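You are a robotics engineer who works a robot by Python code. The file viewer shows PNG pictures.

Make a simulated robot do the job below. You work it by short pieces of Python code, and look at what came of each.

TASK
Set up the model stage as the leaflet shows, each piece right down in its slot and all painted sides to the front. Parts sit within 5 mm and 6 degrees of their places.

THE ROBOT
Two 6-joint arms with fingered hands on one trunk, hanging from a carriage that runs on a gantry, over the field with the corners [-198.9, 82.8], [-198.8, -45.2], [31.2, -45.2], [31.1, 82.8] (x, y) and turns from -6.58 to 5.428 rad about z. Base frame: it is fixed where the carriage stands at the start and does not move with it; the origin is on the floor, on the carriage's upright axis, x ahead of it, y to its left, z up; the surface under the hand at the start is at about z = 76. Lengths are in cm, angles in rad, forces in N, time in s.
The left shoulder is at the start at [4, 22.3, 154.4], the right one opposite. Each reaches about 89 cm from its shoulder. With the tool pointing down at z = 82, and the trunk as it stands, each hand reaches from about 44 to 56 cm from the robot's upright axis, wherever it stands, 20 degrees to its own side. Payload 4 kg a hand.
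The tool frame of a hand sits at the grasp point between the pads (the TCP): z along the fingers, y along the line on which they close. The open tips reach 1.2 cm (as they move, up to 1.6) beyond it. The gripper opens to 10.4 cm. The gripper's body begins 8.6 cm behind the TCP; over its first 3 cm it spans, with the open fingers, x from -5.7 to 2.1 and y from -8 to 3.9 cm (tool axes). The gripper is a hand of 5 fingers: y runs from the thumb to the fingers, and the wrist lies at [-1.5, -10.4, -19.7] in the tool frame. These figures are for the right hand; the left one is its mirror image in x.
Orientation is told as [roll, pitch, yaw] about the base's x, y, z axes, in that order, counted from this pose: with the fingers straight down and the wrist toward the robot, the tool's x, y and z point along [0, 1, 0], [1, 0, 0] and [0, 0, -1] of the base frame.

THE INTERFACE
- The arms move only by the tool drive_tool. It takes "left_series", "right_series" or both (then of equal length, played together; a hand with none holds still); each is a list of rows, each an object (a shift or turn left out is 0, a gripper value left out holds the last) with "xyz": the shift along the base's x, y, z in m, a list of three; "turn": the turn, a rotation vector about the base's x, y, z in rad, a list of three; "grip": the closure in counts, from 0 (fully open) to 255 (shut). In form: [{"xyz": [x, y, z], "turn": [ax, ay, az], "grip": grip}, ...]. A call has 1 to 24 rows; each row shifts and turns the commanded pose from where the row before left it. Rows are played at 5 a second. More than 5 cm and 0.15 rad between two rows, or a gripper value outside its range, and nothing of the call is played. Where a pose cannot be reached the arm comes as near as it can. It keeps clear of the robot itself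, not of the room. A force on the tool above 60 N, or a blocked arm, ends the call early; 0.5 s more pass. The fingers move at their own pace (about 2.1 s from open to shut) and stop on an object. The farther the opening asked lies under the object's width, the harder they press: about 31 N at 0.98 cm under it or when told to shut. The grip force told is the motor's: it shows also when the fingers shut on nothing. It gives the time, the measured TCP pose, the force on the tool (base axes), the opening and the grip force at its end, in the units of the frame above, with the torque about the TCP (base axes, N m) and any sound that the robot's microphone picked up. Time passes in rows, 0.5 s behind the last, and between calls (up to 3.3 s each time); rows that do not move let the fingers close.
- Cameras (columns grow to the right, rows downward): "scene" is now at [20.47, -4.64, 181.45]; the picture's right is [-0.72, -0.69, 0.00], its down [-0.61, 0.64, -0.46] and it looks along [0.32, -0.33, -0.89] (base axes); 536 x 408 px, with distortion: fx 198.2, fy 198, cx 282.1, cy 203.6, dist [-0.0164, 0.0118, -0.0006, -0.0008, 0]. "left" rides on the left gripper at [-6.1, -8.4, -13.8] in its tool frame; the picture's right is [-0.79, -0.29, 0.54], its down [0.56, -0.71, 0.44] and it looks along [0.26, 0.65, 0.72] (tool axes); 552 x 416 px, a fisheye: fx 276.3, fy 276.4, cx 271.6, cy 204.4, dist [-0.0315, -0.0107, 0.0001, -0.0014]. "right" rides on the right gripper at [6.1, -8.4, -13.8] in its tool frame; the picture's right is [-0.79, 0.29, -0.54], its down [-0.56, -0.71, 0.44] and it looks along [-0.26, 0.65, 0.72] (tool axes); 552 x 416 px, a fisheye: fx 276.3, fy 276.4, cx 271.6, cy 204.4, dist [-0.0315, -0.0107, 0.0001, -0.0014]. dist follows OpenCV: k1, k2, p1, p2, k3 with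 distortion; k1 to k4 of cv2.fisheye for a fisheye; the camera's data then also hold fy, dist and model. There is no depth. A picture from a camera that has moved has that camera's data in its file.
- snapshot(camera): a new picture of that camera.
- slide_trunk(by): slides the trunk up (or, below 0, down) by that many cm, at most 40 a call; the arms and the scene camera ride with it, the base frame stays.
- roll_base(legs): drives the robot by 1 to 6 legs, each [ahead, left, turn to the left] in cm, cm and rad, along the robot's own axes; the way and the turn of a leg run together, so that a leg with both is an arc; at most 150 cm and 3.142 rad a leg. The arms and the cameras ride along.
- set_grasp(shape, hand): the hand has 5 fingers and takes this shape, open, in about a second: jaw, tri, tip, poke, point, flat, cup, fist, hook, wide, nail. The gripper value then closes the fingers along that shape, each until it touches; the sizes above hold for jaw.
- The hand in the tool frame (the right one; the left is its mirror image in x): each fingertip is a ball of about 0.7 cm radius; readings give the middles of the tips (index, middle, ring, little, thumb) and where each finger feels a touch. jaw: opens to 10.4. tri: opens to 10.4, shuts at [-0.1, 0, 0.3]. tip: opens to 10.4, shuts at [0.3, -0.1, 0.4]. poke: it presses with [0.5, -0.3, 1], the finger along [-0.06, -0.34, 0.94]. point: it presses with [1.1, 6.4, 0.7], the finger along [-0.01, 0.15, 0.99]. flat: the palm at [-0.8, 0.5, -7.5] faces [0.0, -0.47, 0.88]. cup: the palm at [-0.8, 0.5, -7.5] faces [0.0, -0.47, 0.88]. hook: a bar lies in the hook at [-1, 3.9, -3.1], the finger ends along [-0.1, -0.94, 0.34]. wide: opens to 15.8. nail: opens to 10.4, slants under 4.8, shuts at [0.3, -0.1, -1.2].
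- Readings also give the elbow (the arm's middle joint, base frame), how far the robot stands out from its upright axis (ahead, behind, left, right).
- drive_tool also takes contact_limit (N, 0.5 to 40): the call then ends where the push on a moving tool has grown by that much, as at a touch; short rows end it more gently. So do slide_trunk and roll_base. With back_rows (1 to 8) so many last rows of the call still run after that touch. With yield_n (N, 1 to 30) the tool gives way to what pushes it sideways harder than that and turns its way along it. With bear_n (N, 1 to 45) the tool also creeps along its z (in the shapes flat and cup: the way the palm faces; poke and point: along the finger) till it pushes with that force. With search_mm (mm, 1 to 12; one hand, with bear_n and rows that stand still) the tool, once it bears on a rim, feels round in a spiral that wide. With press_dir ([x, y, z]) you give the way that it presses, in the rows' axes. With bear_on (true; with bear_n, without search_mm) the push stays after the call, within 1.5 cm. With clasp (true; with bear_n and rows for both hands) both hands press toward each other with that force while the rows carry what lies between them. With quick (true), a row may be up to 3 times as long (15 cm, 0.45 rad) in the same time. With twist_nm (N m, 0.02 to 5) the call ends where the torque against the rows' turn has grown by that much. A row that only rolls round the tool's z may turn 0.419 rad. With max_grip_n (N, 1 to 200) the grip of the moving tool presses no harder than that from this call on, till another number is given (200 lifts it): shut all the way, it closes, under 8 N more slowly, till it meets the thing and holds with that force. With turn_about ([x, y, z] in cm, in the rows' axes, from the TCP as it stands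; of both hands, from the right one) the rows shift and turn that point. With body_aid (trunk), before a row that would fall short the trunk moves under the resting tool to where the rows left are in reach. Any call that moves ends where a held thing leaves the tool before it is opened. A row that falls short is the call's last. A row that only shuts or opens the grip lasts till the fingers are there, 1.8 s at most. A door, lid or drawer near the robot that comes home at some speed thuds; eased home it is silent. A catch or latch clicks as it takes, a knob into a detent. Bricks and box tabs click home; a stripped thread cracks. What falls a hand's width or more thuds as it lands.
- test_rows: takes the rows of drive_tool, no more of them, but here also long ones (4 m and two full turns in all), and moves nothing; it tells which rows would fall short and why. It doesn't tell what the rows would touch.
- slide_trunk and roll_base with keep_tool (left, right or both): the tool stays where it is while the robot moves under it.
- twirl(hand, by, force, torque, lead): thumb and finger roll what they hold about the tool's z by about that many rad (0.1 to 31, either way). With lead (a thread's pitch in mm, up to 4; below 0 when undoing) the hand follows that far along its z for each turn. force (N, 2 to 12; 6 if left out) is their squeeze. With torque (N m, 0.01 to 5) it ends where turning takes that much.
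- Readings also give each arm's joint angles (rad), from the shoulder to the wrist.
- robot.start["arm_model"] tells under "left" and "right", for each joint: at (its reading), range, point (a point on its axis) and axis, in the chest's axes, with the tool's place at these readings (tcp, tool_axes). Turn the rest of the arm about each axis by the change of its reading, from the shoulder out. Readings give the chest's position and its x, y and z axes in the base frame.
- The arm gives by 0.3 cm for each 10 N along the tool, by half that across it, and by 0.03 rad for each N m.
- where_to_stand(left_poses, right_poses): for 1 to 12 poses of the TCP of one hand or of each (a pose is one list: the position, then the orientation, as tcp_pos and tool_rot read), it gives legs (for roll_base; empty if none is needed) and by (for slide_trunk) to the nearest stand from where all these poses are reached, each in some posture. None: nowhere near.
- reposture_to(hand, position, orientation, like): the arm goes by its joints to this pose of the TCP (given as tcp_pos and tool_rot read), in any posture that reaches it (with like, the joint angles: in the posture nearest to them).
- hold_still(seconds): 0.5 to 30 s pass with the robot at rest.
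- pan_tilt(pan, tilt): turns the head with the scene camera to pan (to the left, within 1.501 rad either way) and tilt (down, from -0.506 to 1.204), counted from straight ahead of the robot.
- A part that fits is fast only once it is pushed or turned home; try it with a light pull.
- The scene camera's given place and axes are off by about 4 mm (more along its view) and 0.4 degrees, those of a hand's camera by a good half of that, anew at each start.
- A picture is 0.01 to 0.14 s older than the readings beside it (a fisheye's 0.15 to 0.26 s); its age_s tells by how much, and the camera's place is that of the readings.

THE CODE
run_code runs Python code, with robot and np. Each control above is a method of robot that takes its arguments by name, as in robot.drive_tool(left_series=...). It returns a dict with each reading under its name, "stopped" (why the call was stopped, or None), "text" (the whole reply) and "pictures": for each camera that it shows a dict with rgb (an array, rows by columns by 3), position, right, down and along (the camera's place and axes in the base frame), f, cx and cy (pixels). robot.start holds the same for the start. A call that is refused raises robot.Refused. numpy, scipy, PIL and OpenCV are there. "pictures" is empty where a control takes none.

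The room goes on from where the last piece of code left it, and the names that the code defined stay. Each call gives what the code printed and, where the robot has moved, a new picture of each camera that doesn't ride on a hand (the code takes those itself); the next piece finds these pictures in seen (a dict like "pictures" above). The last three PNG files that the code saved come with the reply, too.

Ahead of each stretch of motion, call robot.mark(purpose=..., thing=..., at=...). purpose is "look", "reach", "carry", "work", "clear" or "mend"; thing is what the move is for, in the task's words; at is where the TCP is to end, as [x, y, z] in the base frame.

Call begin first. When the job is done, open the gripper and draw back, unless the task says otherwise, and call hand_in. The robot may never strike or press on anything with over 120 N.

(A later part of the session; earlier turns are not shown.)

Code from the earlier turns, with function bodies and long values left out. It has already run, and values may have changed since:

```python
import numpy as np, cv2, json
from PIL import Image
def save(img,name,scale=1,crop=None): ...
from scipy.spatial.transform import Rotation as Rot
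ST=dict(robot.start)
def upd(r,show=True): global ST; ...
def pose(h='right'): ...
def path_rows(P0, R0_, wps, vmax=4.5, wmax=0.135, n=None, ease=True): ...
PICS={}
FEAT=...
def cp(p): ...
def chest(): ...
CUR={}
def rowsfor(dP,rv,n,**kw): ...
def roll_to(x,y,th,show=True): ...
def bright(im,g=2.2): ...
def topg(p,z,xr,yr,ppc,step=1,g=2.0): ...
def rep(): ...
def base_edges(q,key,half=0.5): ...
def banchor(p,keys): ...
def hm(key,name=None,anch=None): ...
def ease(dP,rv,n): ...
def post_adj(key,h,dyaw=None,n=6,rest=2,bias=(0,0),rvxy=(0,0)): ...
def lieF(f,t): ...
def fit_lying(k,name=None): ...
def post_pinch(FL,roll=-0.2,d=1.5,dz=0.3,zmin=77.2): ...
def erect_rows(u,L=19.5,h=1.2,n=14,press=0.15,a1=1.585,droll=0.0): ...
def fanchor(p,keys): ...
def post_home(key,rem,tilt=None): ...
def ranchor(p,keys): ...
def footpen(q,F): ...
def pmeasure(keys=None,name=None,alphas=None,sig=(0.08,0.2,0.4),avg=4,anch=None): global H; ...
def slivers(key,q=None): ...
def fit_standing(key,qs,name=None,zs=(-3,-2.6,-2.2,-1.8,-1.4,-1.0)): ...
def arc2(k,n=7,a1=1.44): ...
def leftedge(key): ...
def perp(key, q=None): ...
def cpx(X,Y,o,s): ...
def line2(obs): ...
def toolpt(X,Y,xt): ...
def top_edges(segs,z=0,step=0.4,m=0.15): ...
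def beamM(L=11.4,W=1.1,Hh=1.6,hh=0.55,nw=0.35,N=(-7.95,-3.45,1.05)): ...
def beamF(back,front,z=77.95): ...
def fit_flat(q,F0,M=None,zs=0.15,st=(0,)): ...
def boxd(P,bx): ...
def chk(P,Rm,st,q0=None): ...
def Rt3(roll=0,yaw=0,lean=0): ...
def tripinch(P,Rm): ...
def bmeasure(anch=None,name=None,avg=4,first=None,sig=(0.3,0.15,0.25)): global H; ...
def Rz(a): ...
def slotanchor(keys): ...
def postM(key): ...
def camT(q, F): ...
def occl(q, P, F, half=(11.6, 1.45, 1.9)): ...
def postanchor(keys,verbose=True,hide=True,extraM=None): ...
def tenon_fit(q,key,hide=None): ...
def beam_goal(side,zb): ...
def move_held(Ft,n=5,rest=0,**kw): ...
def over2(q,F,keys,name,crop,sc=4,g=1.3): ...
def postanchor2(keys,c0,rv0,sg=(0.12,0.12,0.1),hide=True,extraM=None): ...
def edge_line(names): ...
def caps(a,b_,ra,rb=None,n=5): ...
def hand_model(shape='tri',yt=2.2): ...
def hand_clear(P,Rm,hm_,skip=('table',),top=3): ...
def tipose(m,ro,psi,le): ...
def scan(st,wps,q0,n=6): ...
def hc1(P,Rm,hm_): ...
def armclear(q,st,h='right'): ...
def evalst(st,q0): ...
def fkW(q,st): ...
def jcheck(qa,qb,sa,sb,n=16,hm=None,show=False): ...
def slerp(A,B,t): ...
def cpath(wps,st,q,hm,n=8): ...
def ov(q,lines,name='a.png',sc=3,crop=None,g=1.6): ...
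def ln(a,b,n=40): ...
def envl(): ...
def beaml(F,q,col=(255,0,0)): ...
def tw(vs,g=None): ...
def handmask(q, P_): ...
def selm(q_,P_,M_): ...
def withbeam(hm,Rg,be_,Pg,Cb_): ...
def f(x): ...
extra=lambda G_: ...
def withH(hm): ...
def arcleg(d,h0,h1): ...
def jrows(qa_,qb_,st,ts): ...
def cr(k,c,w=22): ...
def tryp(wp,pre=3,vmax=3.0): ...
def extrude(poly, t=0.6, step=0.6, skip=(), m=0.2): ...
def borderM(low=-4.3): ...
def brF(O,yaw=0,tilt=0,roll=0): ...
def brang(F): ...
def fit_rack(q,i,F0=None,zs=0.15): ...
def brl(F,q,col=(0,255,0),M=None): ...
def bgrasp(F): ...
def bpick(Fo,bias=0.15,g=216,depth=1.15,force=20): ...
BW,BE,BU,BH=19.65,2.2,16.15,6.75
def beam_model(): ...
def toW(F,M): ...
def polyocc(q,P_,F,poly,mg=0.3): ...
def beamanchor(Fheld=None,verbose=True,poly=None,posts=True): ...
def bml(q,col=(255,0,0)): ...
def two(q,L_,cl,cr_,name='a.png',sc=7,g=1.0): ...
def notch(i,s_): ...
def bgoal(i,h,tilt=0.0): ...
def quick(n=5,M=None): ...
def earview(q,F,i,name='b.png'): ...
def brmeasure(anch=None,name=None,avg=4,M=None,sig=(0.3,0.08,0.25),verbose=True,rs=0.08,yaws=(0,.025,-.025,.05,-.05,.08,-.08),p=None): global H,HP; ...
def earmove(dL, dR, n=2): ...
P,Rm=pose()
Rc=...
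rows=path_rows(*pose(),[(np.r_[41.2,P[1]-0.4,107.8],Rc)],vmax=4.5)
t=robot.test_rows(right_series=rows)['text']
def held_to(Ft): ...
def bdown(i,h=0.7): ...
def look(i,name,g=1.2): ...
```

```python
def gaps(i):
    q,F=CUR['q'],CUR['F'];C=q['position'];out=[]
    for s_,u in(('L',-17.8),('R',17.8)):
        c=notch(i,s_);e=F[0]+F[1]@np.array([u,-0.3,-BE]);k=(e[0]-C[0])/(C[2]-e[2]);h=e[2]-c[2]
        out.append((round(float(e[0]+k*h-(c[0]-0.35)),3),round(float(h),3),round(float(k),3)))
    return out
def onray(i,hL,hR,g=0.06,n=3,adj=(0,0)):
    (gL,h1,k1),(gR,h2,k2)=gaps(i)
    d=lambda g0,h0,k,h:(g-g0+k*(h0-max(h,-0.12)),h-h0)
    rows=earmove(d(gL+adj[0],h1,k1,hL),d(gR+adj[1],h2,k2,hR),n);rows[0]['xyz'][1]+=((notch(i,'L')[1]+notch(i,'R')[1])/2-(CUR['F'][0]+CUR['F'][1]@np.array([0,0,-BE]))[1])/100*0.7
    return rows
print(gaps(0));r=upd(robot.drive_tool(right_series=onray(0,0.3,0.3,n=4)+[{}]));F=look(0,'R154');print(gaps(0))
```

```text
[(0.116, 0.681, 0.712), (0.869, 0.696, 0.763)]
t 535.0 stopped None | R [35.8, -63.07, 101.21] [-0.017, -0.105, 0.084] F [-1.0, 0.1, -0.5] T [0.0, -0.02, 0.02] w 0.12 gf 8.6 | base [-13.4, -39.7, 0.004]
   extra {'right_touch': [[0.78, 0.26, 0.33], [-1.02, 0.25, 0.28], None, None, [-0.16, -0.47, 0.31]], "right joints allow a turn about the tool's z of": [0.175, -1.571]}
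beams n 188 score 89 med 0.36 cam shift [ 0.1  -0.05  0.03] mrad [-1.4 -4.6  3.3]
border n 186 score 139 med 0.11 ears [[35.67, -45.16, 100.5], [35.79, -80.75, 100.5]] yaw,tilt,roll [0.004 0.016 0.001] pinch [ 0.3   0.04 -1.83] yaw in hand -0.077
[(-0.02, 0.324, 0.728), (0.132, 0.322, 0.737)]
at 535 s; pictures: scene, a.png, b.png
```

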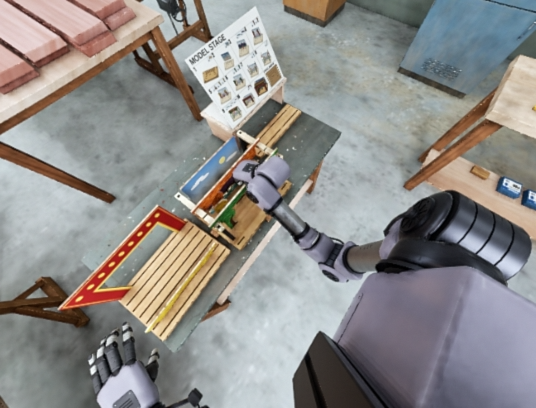

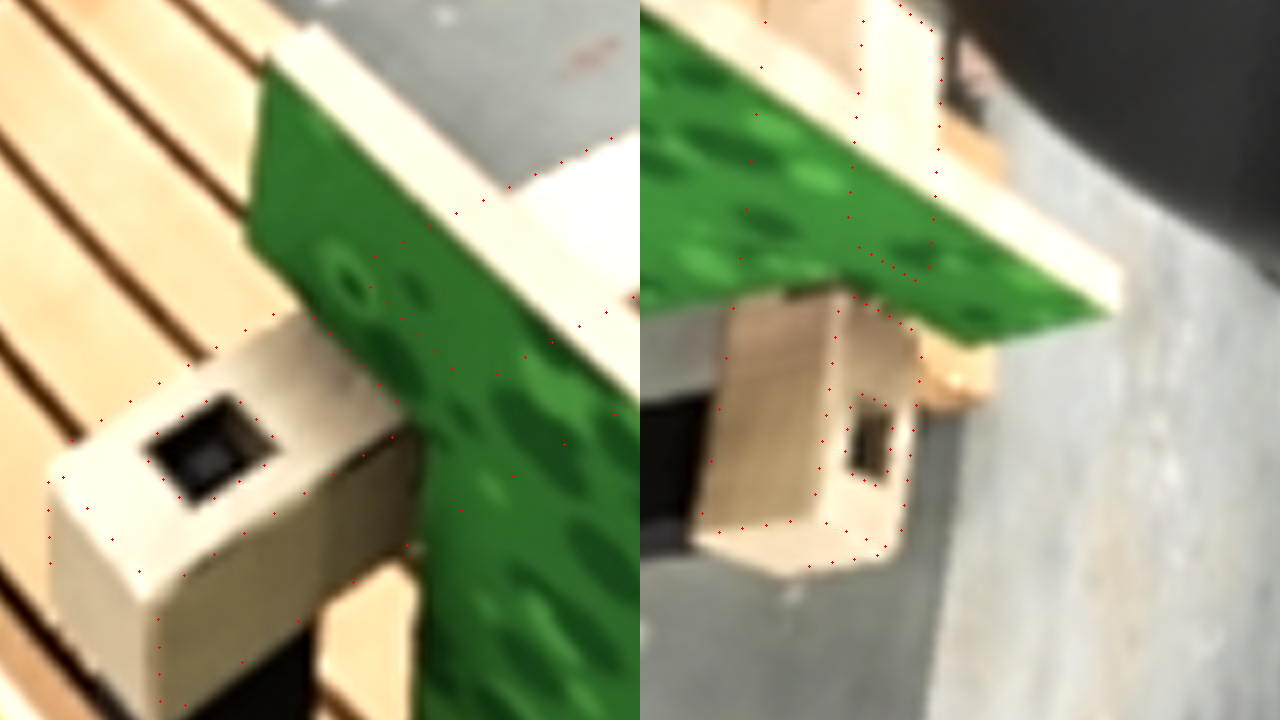

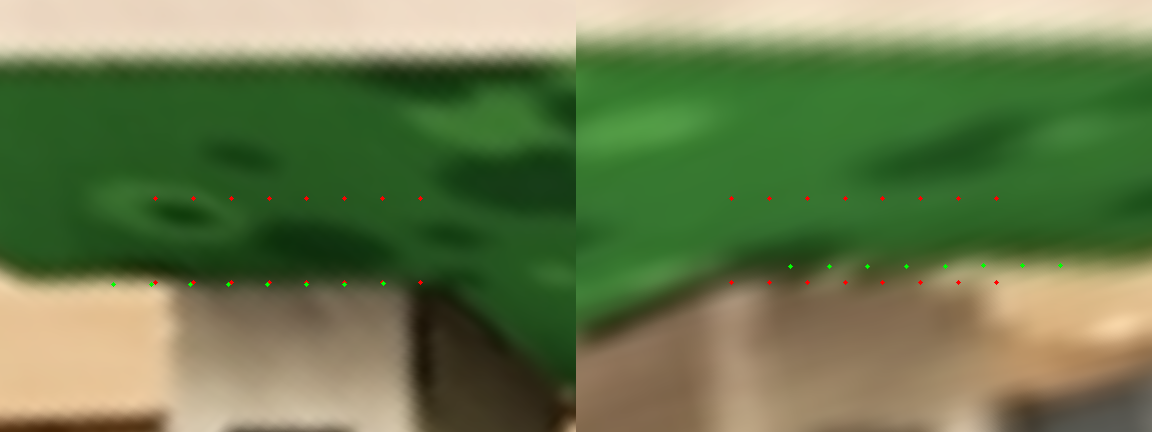

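```python
r=upd(robot.drive_tool(right_series=onray(0,0.17,0.17,n=2)+earmove((0.21,-0.29),(0.21,-0.29),3)+rowsfor([0,0,-0.15],[0,0,0],1),contact_limit=3));F=look(0,'R155');print(gaps(0))
```

```text
t 536.9 stopped stopped in row 6 (right hand): the force on the tool changed by as much as was asked; the commanded pose now lies on the row's line, as far along as the tool got | R [36.17, -63.1, 100.95] [-0.016, -0.106, 0.075] F [0.1, -0.5, 0.8] T [0.0, -0.01, -0.02] w 0.12 gf 8.0 | base [-13.4, -39.7, 0.004]
   extra {'right_touch': [[0.57, 0.33, 0.4], [-0.95, 0.2, 0.29], None, None, [-0.02, -0.35, 0.26]], "right joints allow a turn about the tool's z of": [0.175, -1.571], 'stopped in row 6 (right hand)': "the force on the tool changed by as much as was asked; the commanded pose now lies on the row's line, as far along as the tool got"}
beams n 192 score 98 med 0.3 cam shift [-0.03  0.01 -0.08] mrad [-2.2 -6.8  2.6]
border n 183 score 142 med 0.1 ears [[36.2, -45.1, 100.2], [35.96, -80.7, 100.09]] yaw,tilt,roll [-0.007  0.009  0.004] pinch [ 0.3  -0.1  -1.86] yaw in hand -0.079
[(0.297, 0.028, 0.74), (0.008, -0.083, 0.716)]
at 537 s; pictures: scene, a.png, b.png
```

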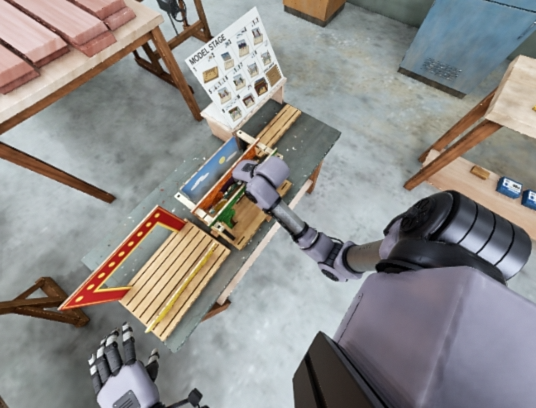

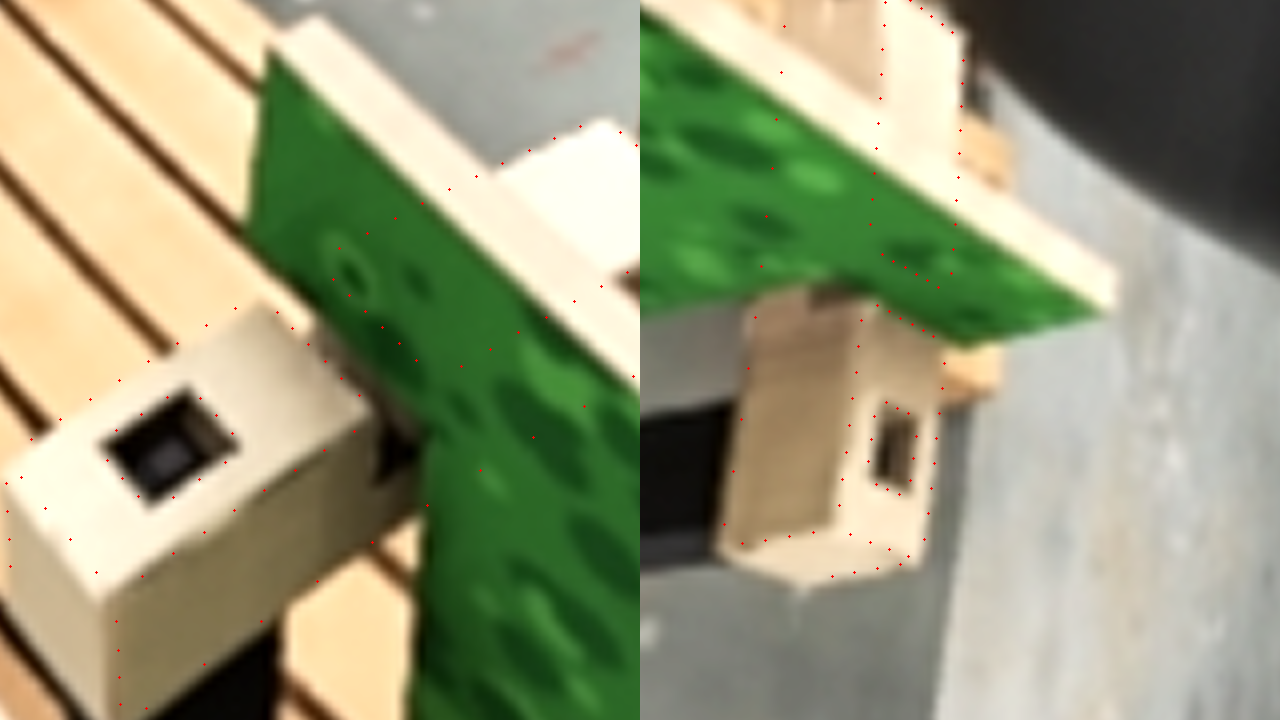

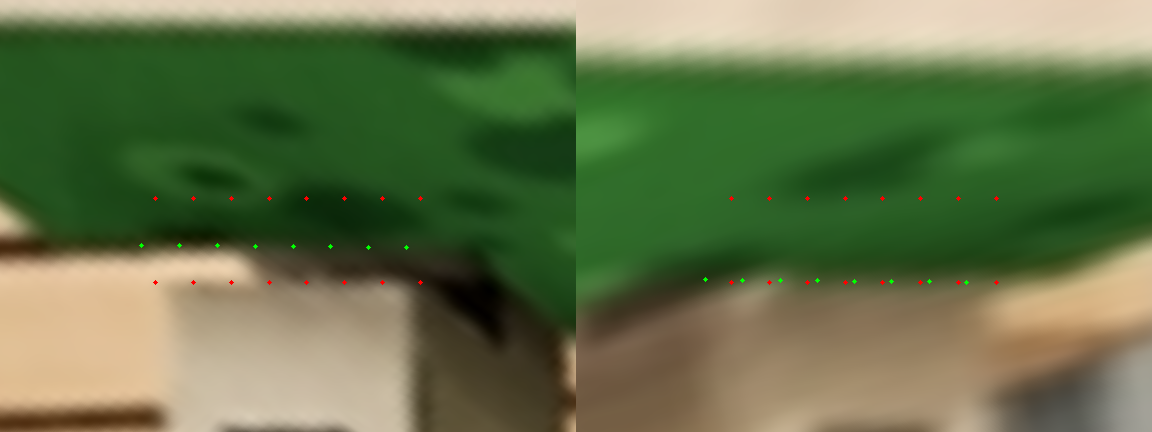

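```python
rows=earmove((-0.03,0.12),(0.0,0.1),1)+earmove((-0.22,0),(0.05,0),2)+[{}]+earmove((0,-0.45),(0,-0.45),4)
r=upd(robot.drive_tool(right_series=rows,contact_limit=3));F=look(0,'R156');print(gaps(0))
```

```text
t 539.0 stopped stopped in row 8 (right hand): the force on the tool changed by as much as was asked; the commanded pose now lies on the row's line, as far along as the tool got | R [36.04, -63.02, 100.81] [-0.018, -0.103, 0.084] F [-0.2, 0.5, 0.2] T [0.0, 0.03, -0.03] w 0.12 gf 8.4 | base [-13.4, -39.7, 0.004]
   extra {'right_touch': [[0.74, 0.28, 0.33], [-0.94, 0.06, 0.34], None, None, [-0.02, -0.33, 0.33]], "right joints allow a turn about the tool's z of": [0.175, -1.571], 'stopped in row 8 (right hand)': "the force on the tool changed by as much as was asked; the commanded pose now lies on the row's line, as far along as the tool got"}
beams n 190 score 100 med 0.29 cam shift [ 0.05 -0.01  0.02] mrad [-2.3 -8.3  2.2]
border n 184 score 141 med 0.09 ears [[36.1, -45.1, 100.28], [35.81, -80.69, 100.06]] yaw,tilt,roll [-0.008  0.006  0.006] pinch [ 0.25 -0.04 -1.95] yaw in hand -0.09
[(0.259, 0.107, 0.745), (-0.169, -0.111, 0.711)]
at 539 s; pictures: scene, a.png, b.png
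```

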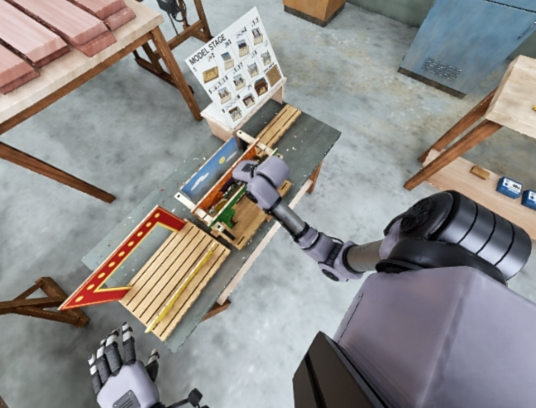

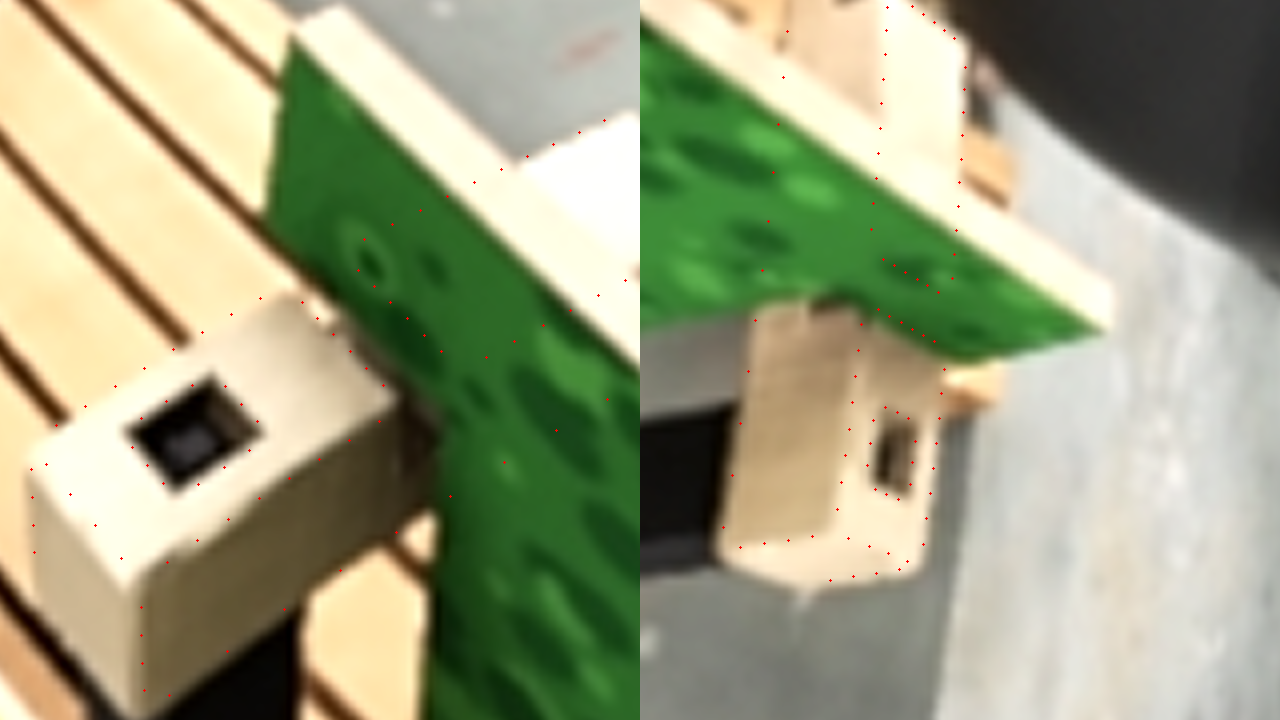

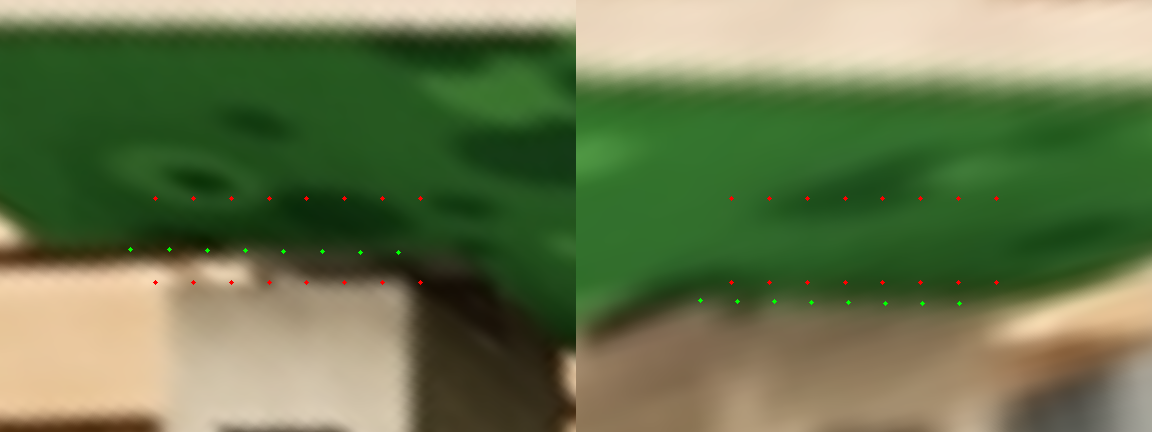

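```python
rows=earmove((-0.27,-0.16),(-0.27,0.04),6)+earmove((0,-0.22),(0,0.04),2)
r=upd(robot.drive_tool(right_series=rows,contact_limit=4));F=look(0,'R157');print(gaps(0))
```

```text
t 540.9 stopped None | R [35.84, -63.08, 100.86] [-0.03, -0.102, 0.084] F [0.2, 1.0, 1.9] T [0.01, -0.02, -0.01] w 0.12 gf 8.3 | base [-13.4, -39.7, 0.004]
   extra {'right_touch': [[0.76, 0.22, 0.32], [-1.0, 0.09, 0.3], None, None, [-0.06, -0.46, 0.34]], "right joints allow a turn about the tool's z of": [0.0, -1.571]}
beams n 194 score 100 med 0.32 cam shift [ 0.26 -0.01  0.06] mrad [-1.5 -6.9  2. ]
border n 186 score 142 med 0.1 ears [[36.16, -45.07, 100.19], [35.74, -80.66, 100.09]] yaw,tilt,roll [-0.012  0.014  0.003] pinch [ 0.35  0.01 -1.81] yaw in hand -0.093
[(0.246, 0.017, 0.751), (-0.216, -0.085, 0.715)]
at 541 s; pictures: scene, a.png, b.png
```

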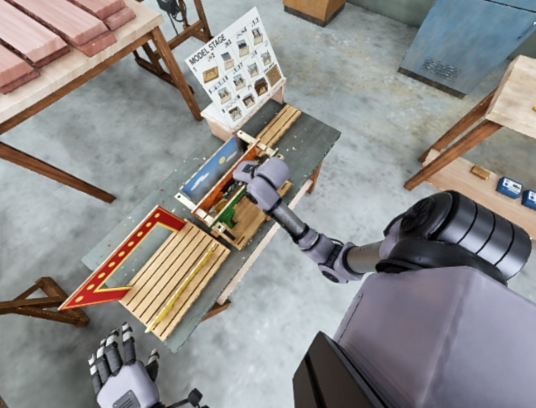

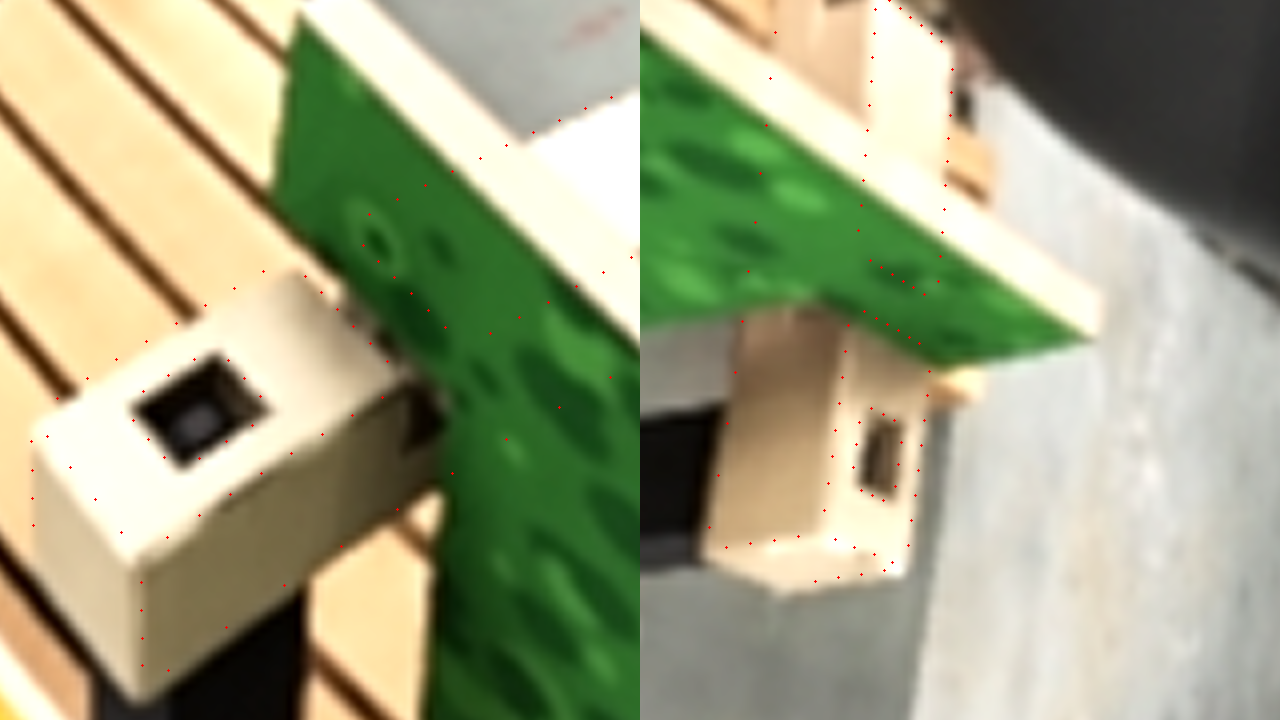

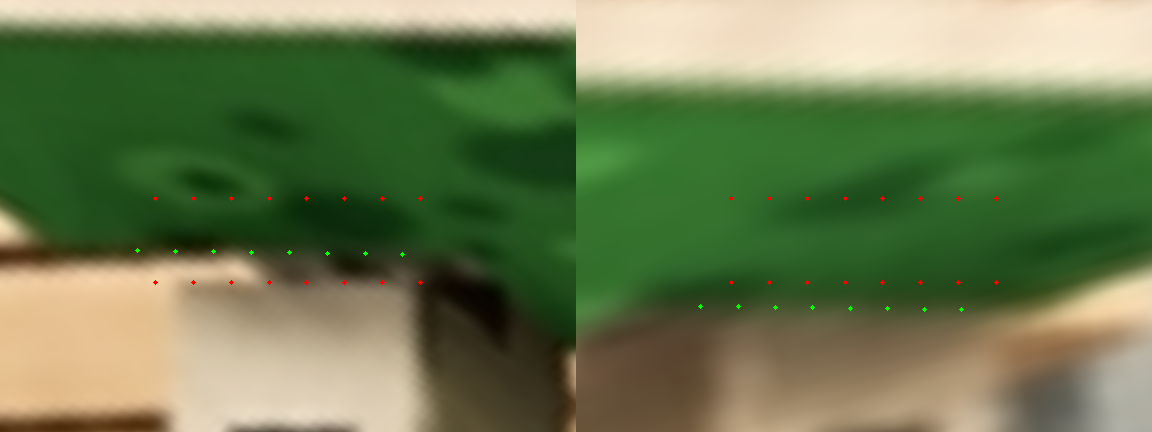

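```python
robot.mark(purpose='mend',thing='green border',at=[36.0,-63.0,100.2])
rows=earmove((0.2,0.2),(0.2,0.0),2)+earmove((-0.05,0.25),(-0.05,0.45),2)+earmove((-0.12,0),(-0.12,0),1)+[{},{}]
r=upd(robot.drive_tool(right_series=rows));F=look(0,'R158');print(gaps(0))
```

```text
t 542.5 stopped None | R [35.87, -63.02, 101.15] [-0.03, -0.102, 0.084] F [-0.7, 0.6, -0.2] T [0.02, 0.0, 0.01] w 0.11 gf 8.3 | base [-13.4, -39.7, 0.004]
   extra {'left_mean force': [-0.01, -0.11, -0.38], 'right_mean force': [0.5, 0.26, -0.54], 'right_touch': [[0.77, 0.29, 0.28], [-1.0, 0.15, 0.29], None, None, [-0.12, -0.41, 0.3]], "right joints allow a turn about the tool's z of": [0.0, -1.571]}
beams n 187 score 91 med 0.36 cam shift [ 0.06  0.07 -0.02] mrad [-1.7 -5.9  2.9]
border n 190 score 143 med 0.13 ears [[35.9, -45.06, 100.19], [35.59, -80.66, 100.66]] yaw,tilt,roll [-0.009  0.012 -0.013] pinch [ 0.23  0.05 -1.88] yaw in hand -0.089
[(-0.012, 0.017, 0.729), (0.046, 0.486, 0.732)]
at 543 s; pictures: scene, a.png, b.png
```

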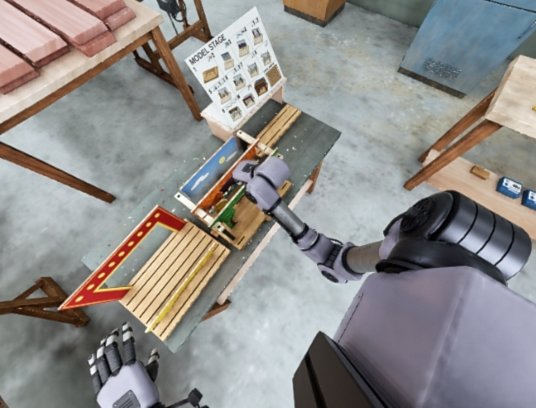

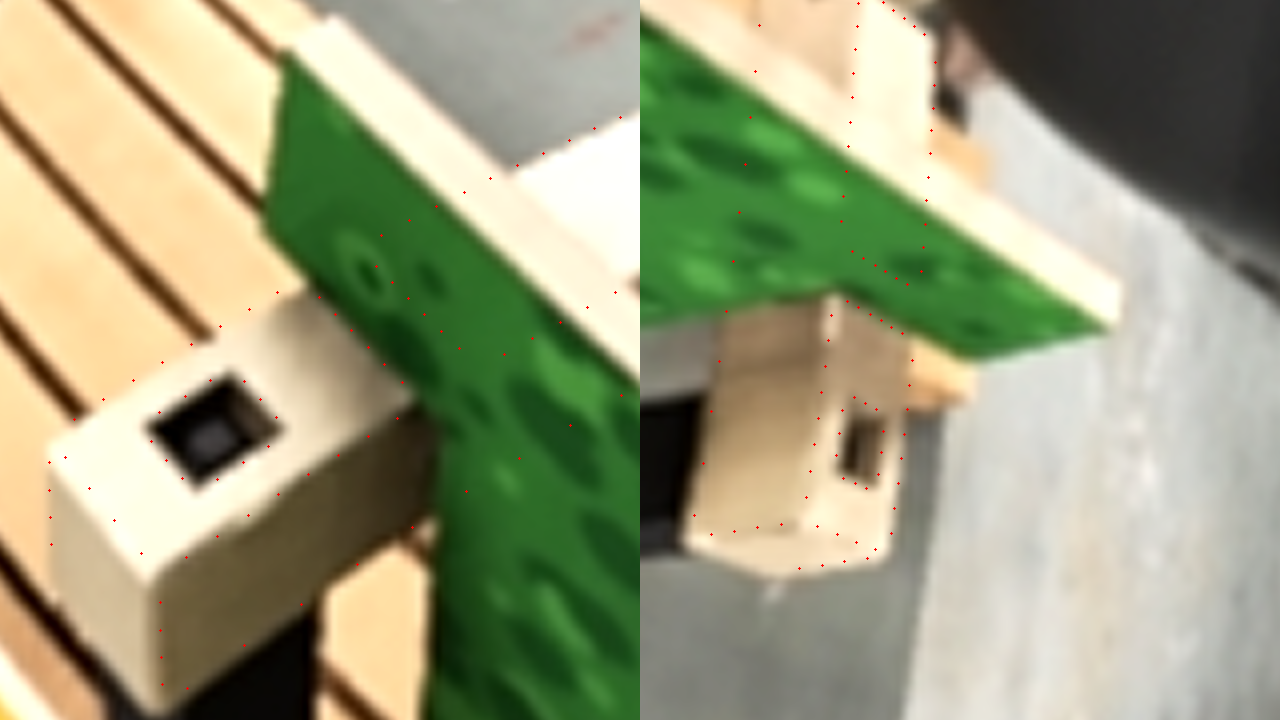

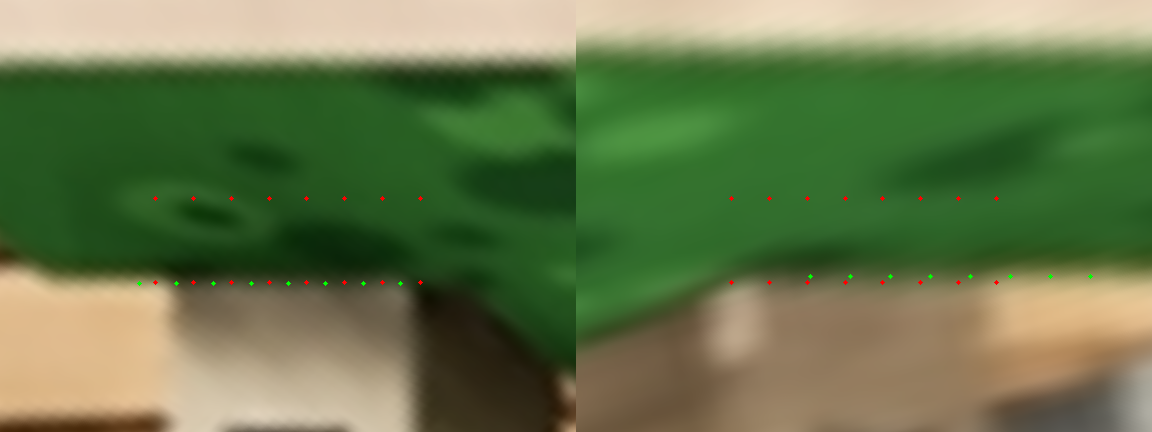

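```python
rows=earmove((0.03,-0.35),(0.2,-0.28),4)
r=upd(robot.drive_tool(right_series=rows,contact_limit=3));F=look(0,'R159');print(gaps(0))
```

```text
t 543.8 stopped None | R [35.94, -63.12, 100.88] [-0.036, -0.103, 0.089] F [-0.3, 0.1, -0.8] T [-0.01, -0.03, 0.0] w 0.11 gf 8.3 | base [-13.4, -39.7, 0.004]
   extra {'right_touch': [[0.74, 0.28, 0.31], [-0.93, 0.14, 0.32], None, None, [-0.08, -0.41, 0.22]], "right joints allow a turn about the tool's z of": [0.175, -1.571]}
beams n 191 score 97 med 0.33 cam shift [0.03 0.03 0.04] mrad [ 0.7 -3.9 -2.6]
border n 185 score 143 med 0.09 ears [[35.9, -45.06, 99.82], [35.88, -80.66, 100.39]] yaw,tilt,roll [-0.001  0.017 -0.016] pinch [ 0.34  0.01 -1.74] yaw in hand -0.092
[(-0.277, -0.352, 0.73), (0.143, 0.216, 0.759)]
at 544 s; pictures: scene, a.png, b.png
```

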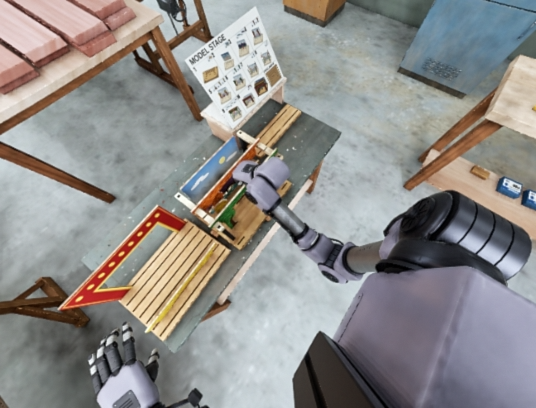

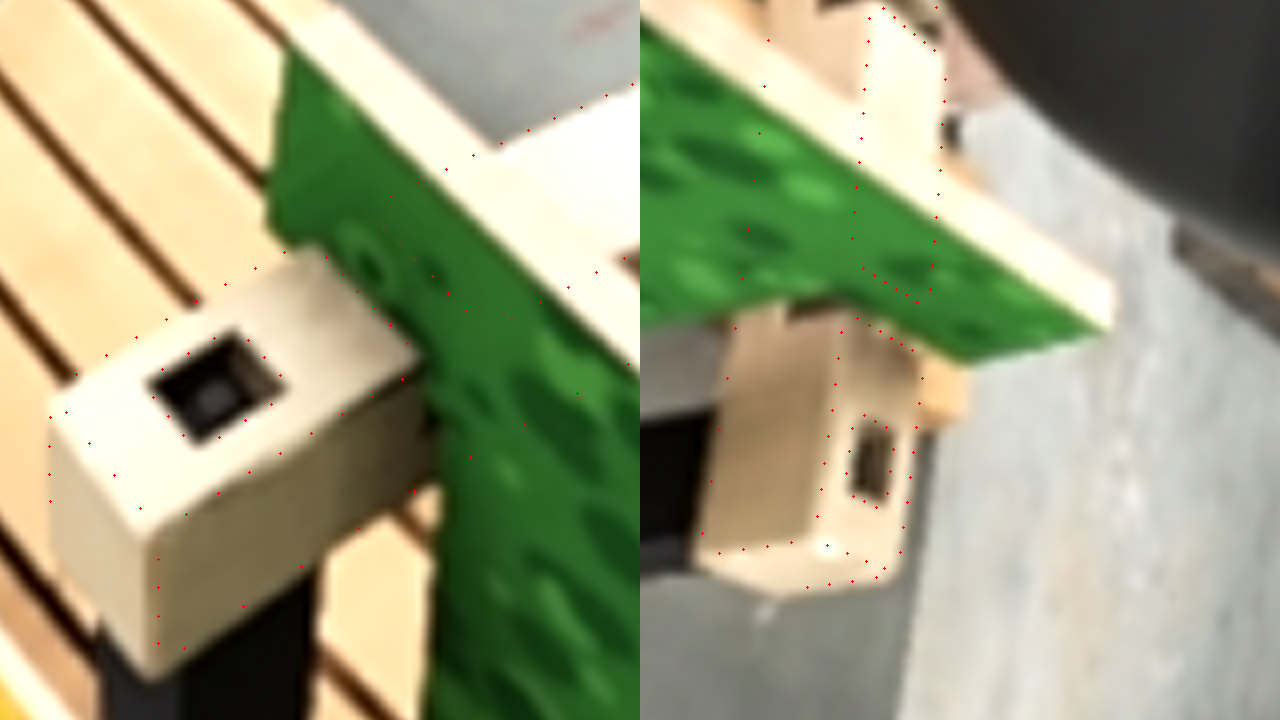

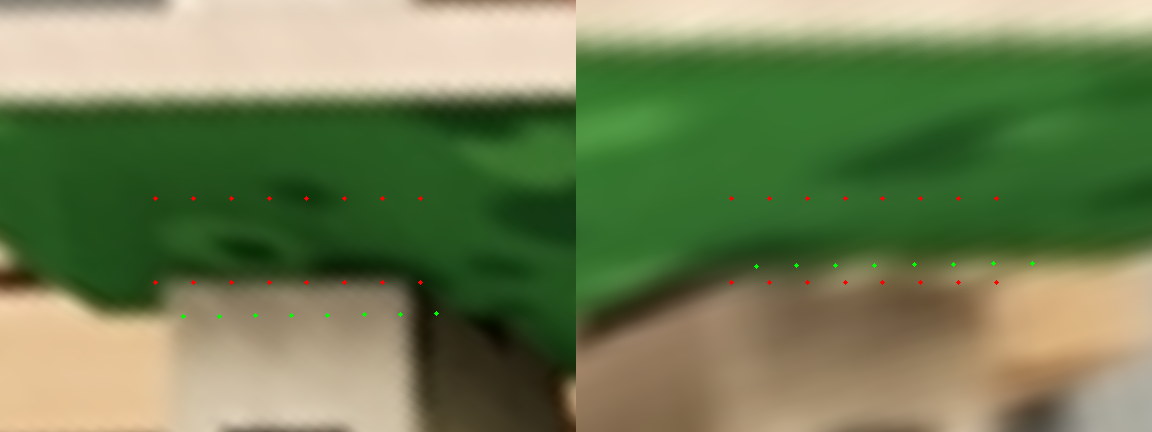

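```python
rows=earmove((0.02,-0.04),(0.12,-0.2),2)+earmove((0,-0.06),(0.0,-0.4),4)
r=upd(robot.drive_tool(right_series=rows,contact_limit=3));F=look(0,'R160');print(gaps(0))
```

```text
t 545.3 stopped None | R [36.05, -63.02, 100.51] [-0.02, -0.105, 0.095] F [0.5, 0.8, -0.2] T [-0.03, -0.03, 0.0] w 0.12 gf 8.5 | base [-13.4, -39.7, 0.004]
   extra {'right_touch': [[0.75, 0.34, 0.25], [-1.01, 0.08, 0.28], None, None, [-0.16, -0.38, 0.35]], "right joints allow a turn about the tool's z of": [0.175, -1.571]}
beams n 190 score 106 med 0.25 cam shift [0.07 0.06 0.04] mrad [ 4.4 -4.4  0.1]
border n 186 score 138 med 0.09 ears [[35.85, -45.08, 99.68], [36.04, -80.67, 100.02]] yaw,tilt,roll [ 0.006  0.014 -0.01 ] pinch [ 0.27  0.07 -1.83] yaw in hand -0.09
[(-0.436, -0.496, 0.723), (0.033, -0.15, 0.756)]
at 545 s; pictures: scene, a.png, b.png
```

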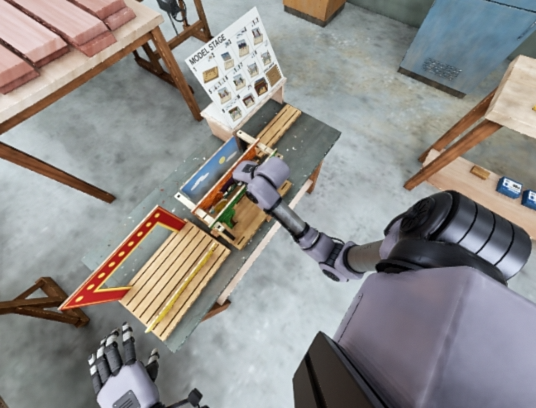

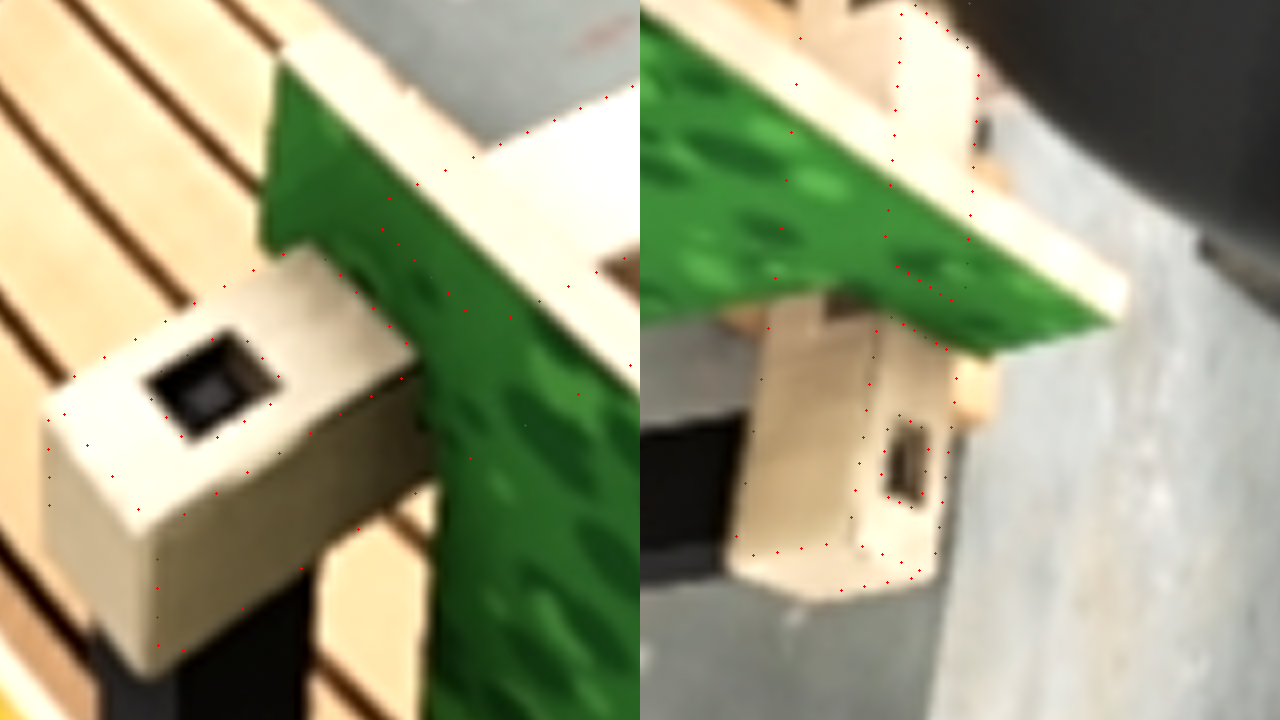

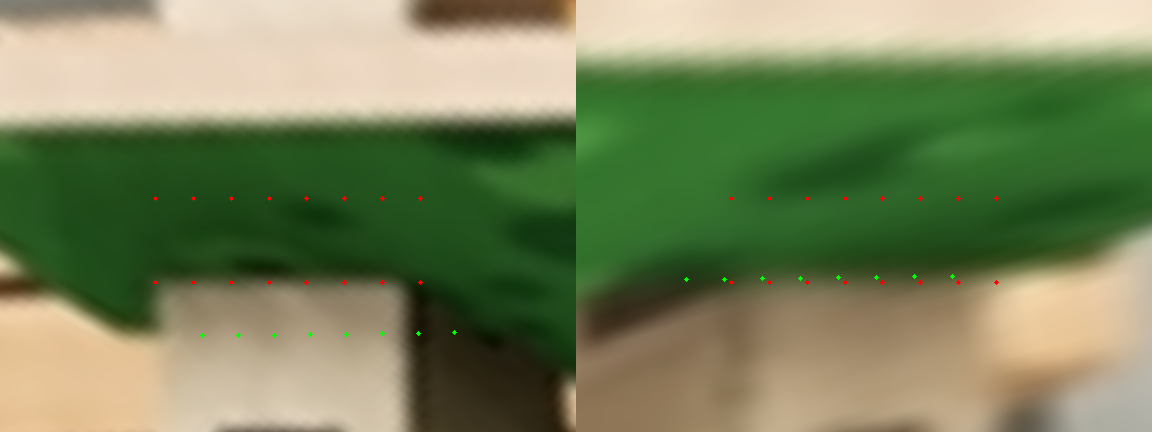

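```python
rows=earmove((0.0,0.03),(0.0,0.3),2)+earmove((0.02,0),(-0.13,0.05),2)
r=upd(robot.drive_tool(right_series=rows));F=look(0,'R161');print(gaps(0))
```

```text
t 546.6 stopped None | R [35.92, -63.1, 100.7] [-0.029, -0.103, 0.09] F [0.3, -0.1, -1.6] T [0.02, 0.0, -0.01] w 0.12 gf 7.8 | base [-13.4, -39.7, 0.004]
   extra {'right_touch': [[0.68, 0.18, 0.32], [-1.02, 0.2, 0.33], None, None, [0.01, -0.38, 0.3]], "right joints allow a turn about the tool's z of": [0.175, -1.571]}
beams n 194 score 96 med 0.32 cam shift [0.15 0.06 0.05] mrad [-0.2 -7.9  2.4]
border n 182 score 137 med 0.11 ears [[35.91, -45.07, 99.82], [35.99, -80.67, 100.04]] yaw,tilt,roll [ 0.002  0.014 -0.006] pinch [ 0.32 -0.04 -1.78] yaw in hand -0.085
[(-0.266, -0.355, 0.724), (-0.004, -0.132, 0.742)]
at 547 s; pictures: scene, a.png, b.png
```

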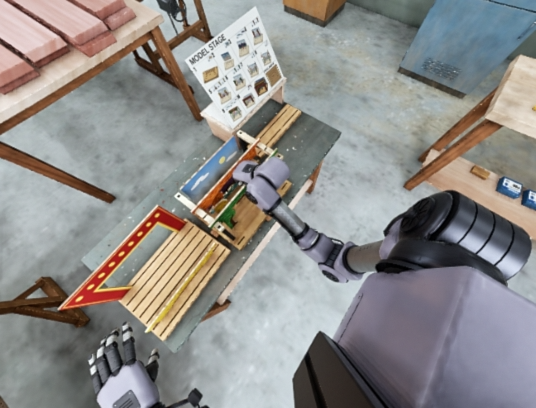

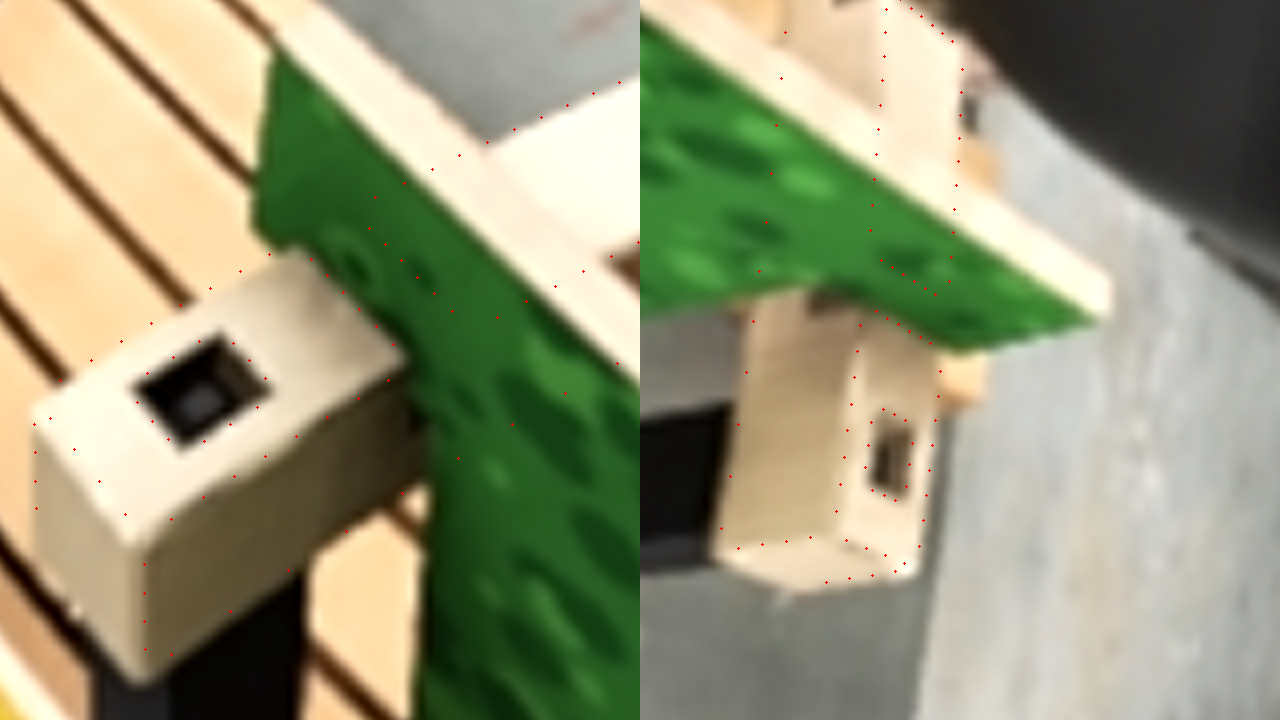

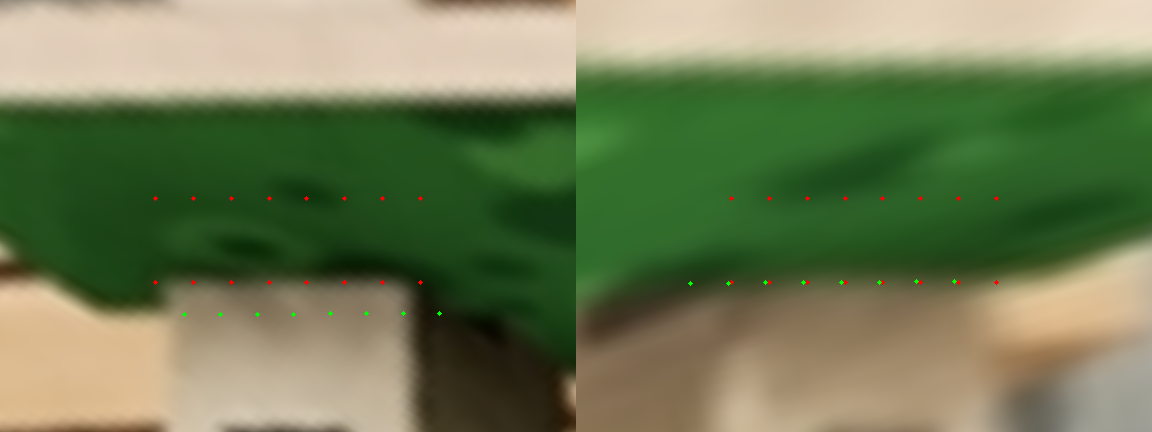

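```python
q=CUR['q'];save(bright(q['rgb'],1.3),'a.png',5,crop=(220,290,440,416));save(bright(PICS['R151']['rgb'],1.3),'b.png',5,crop=(200,290,420,416))
print(FEAT['gR'],FEAT['gL'])
qq=beamanchor(verbose=False)(PICS['R146']);ims=[]
for k in('R146','R133'):
    qq=cp(k);ims.append(topg(qq,95.4,(34,49),(-82,-66),36,1,1.2))
Image.fromarray(np.hstack(ims)).save('c.png')
```

```text
(np.float64(37.28522702186674), np.float64(-75.82861896911062), 0.5, 4.6) (np.float64(37.29697018093535), np.float64(-50.20029574760014), 0.5, 4.6)
at 547 s; pictures: a.png, b.png, c.png
```

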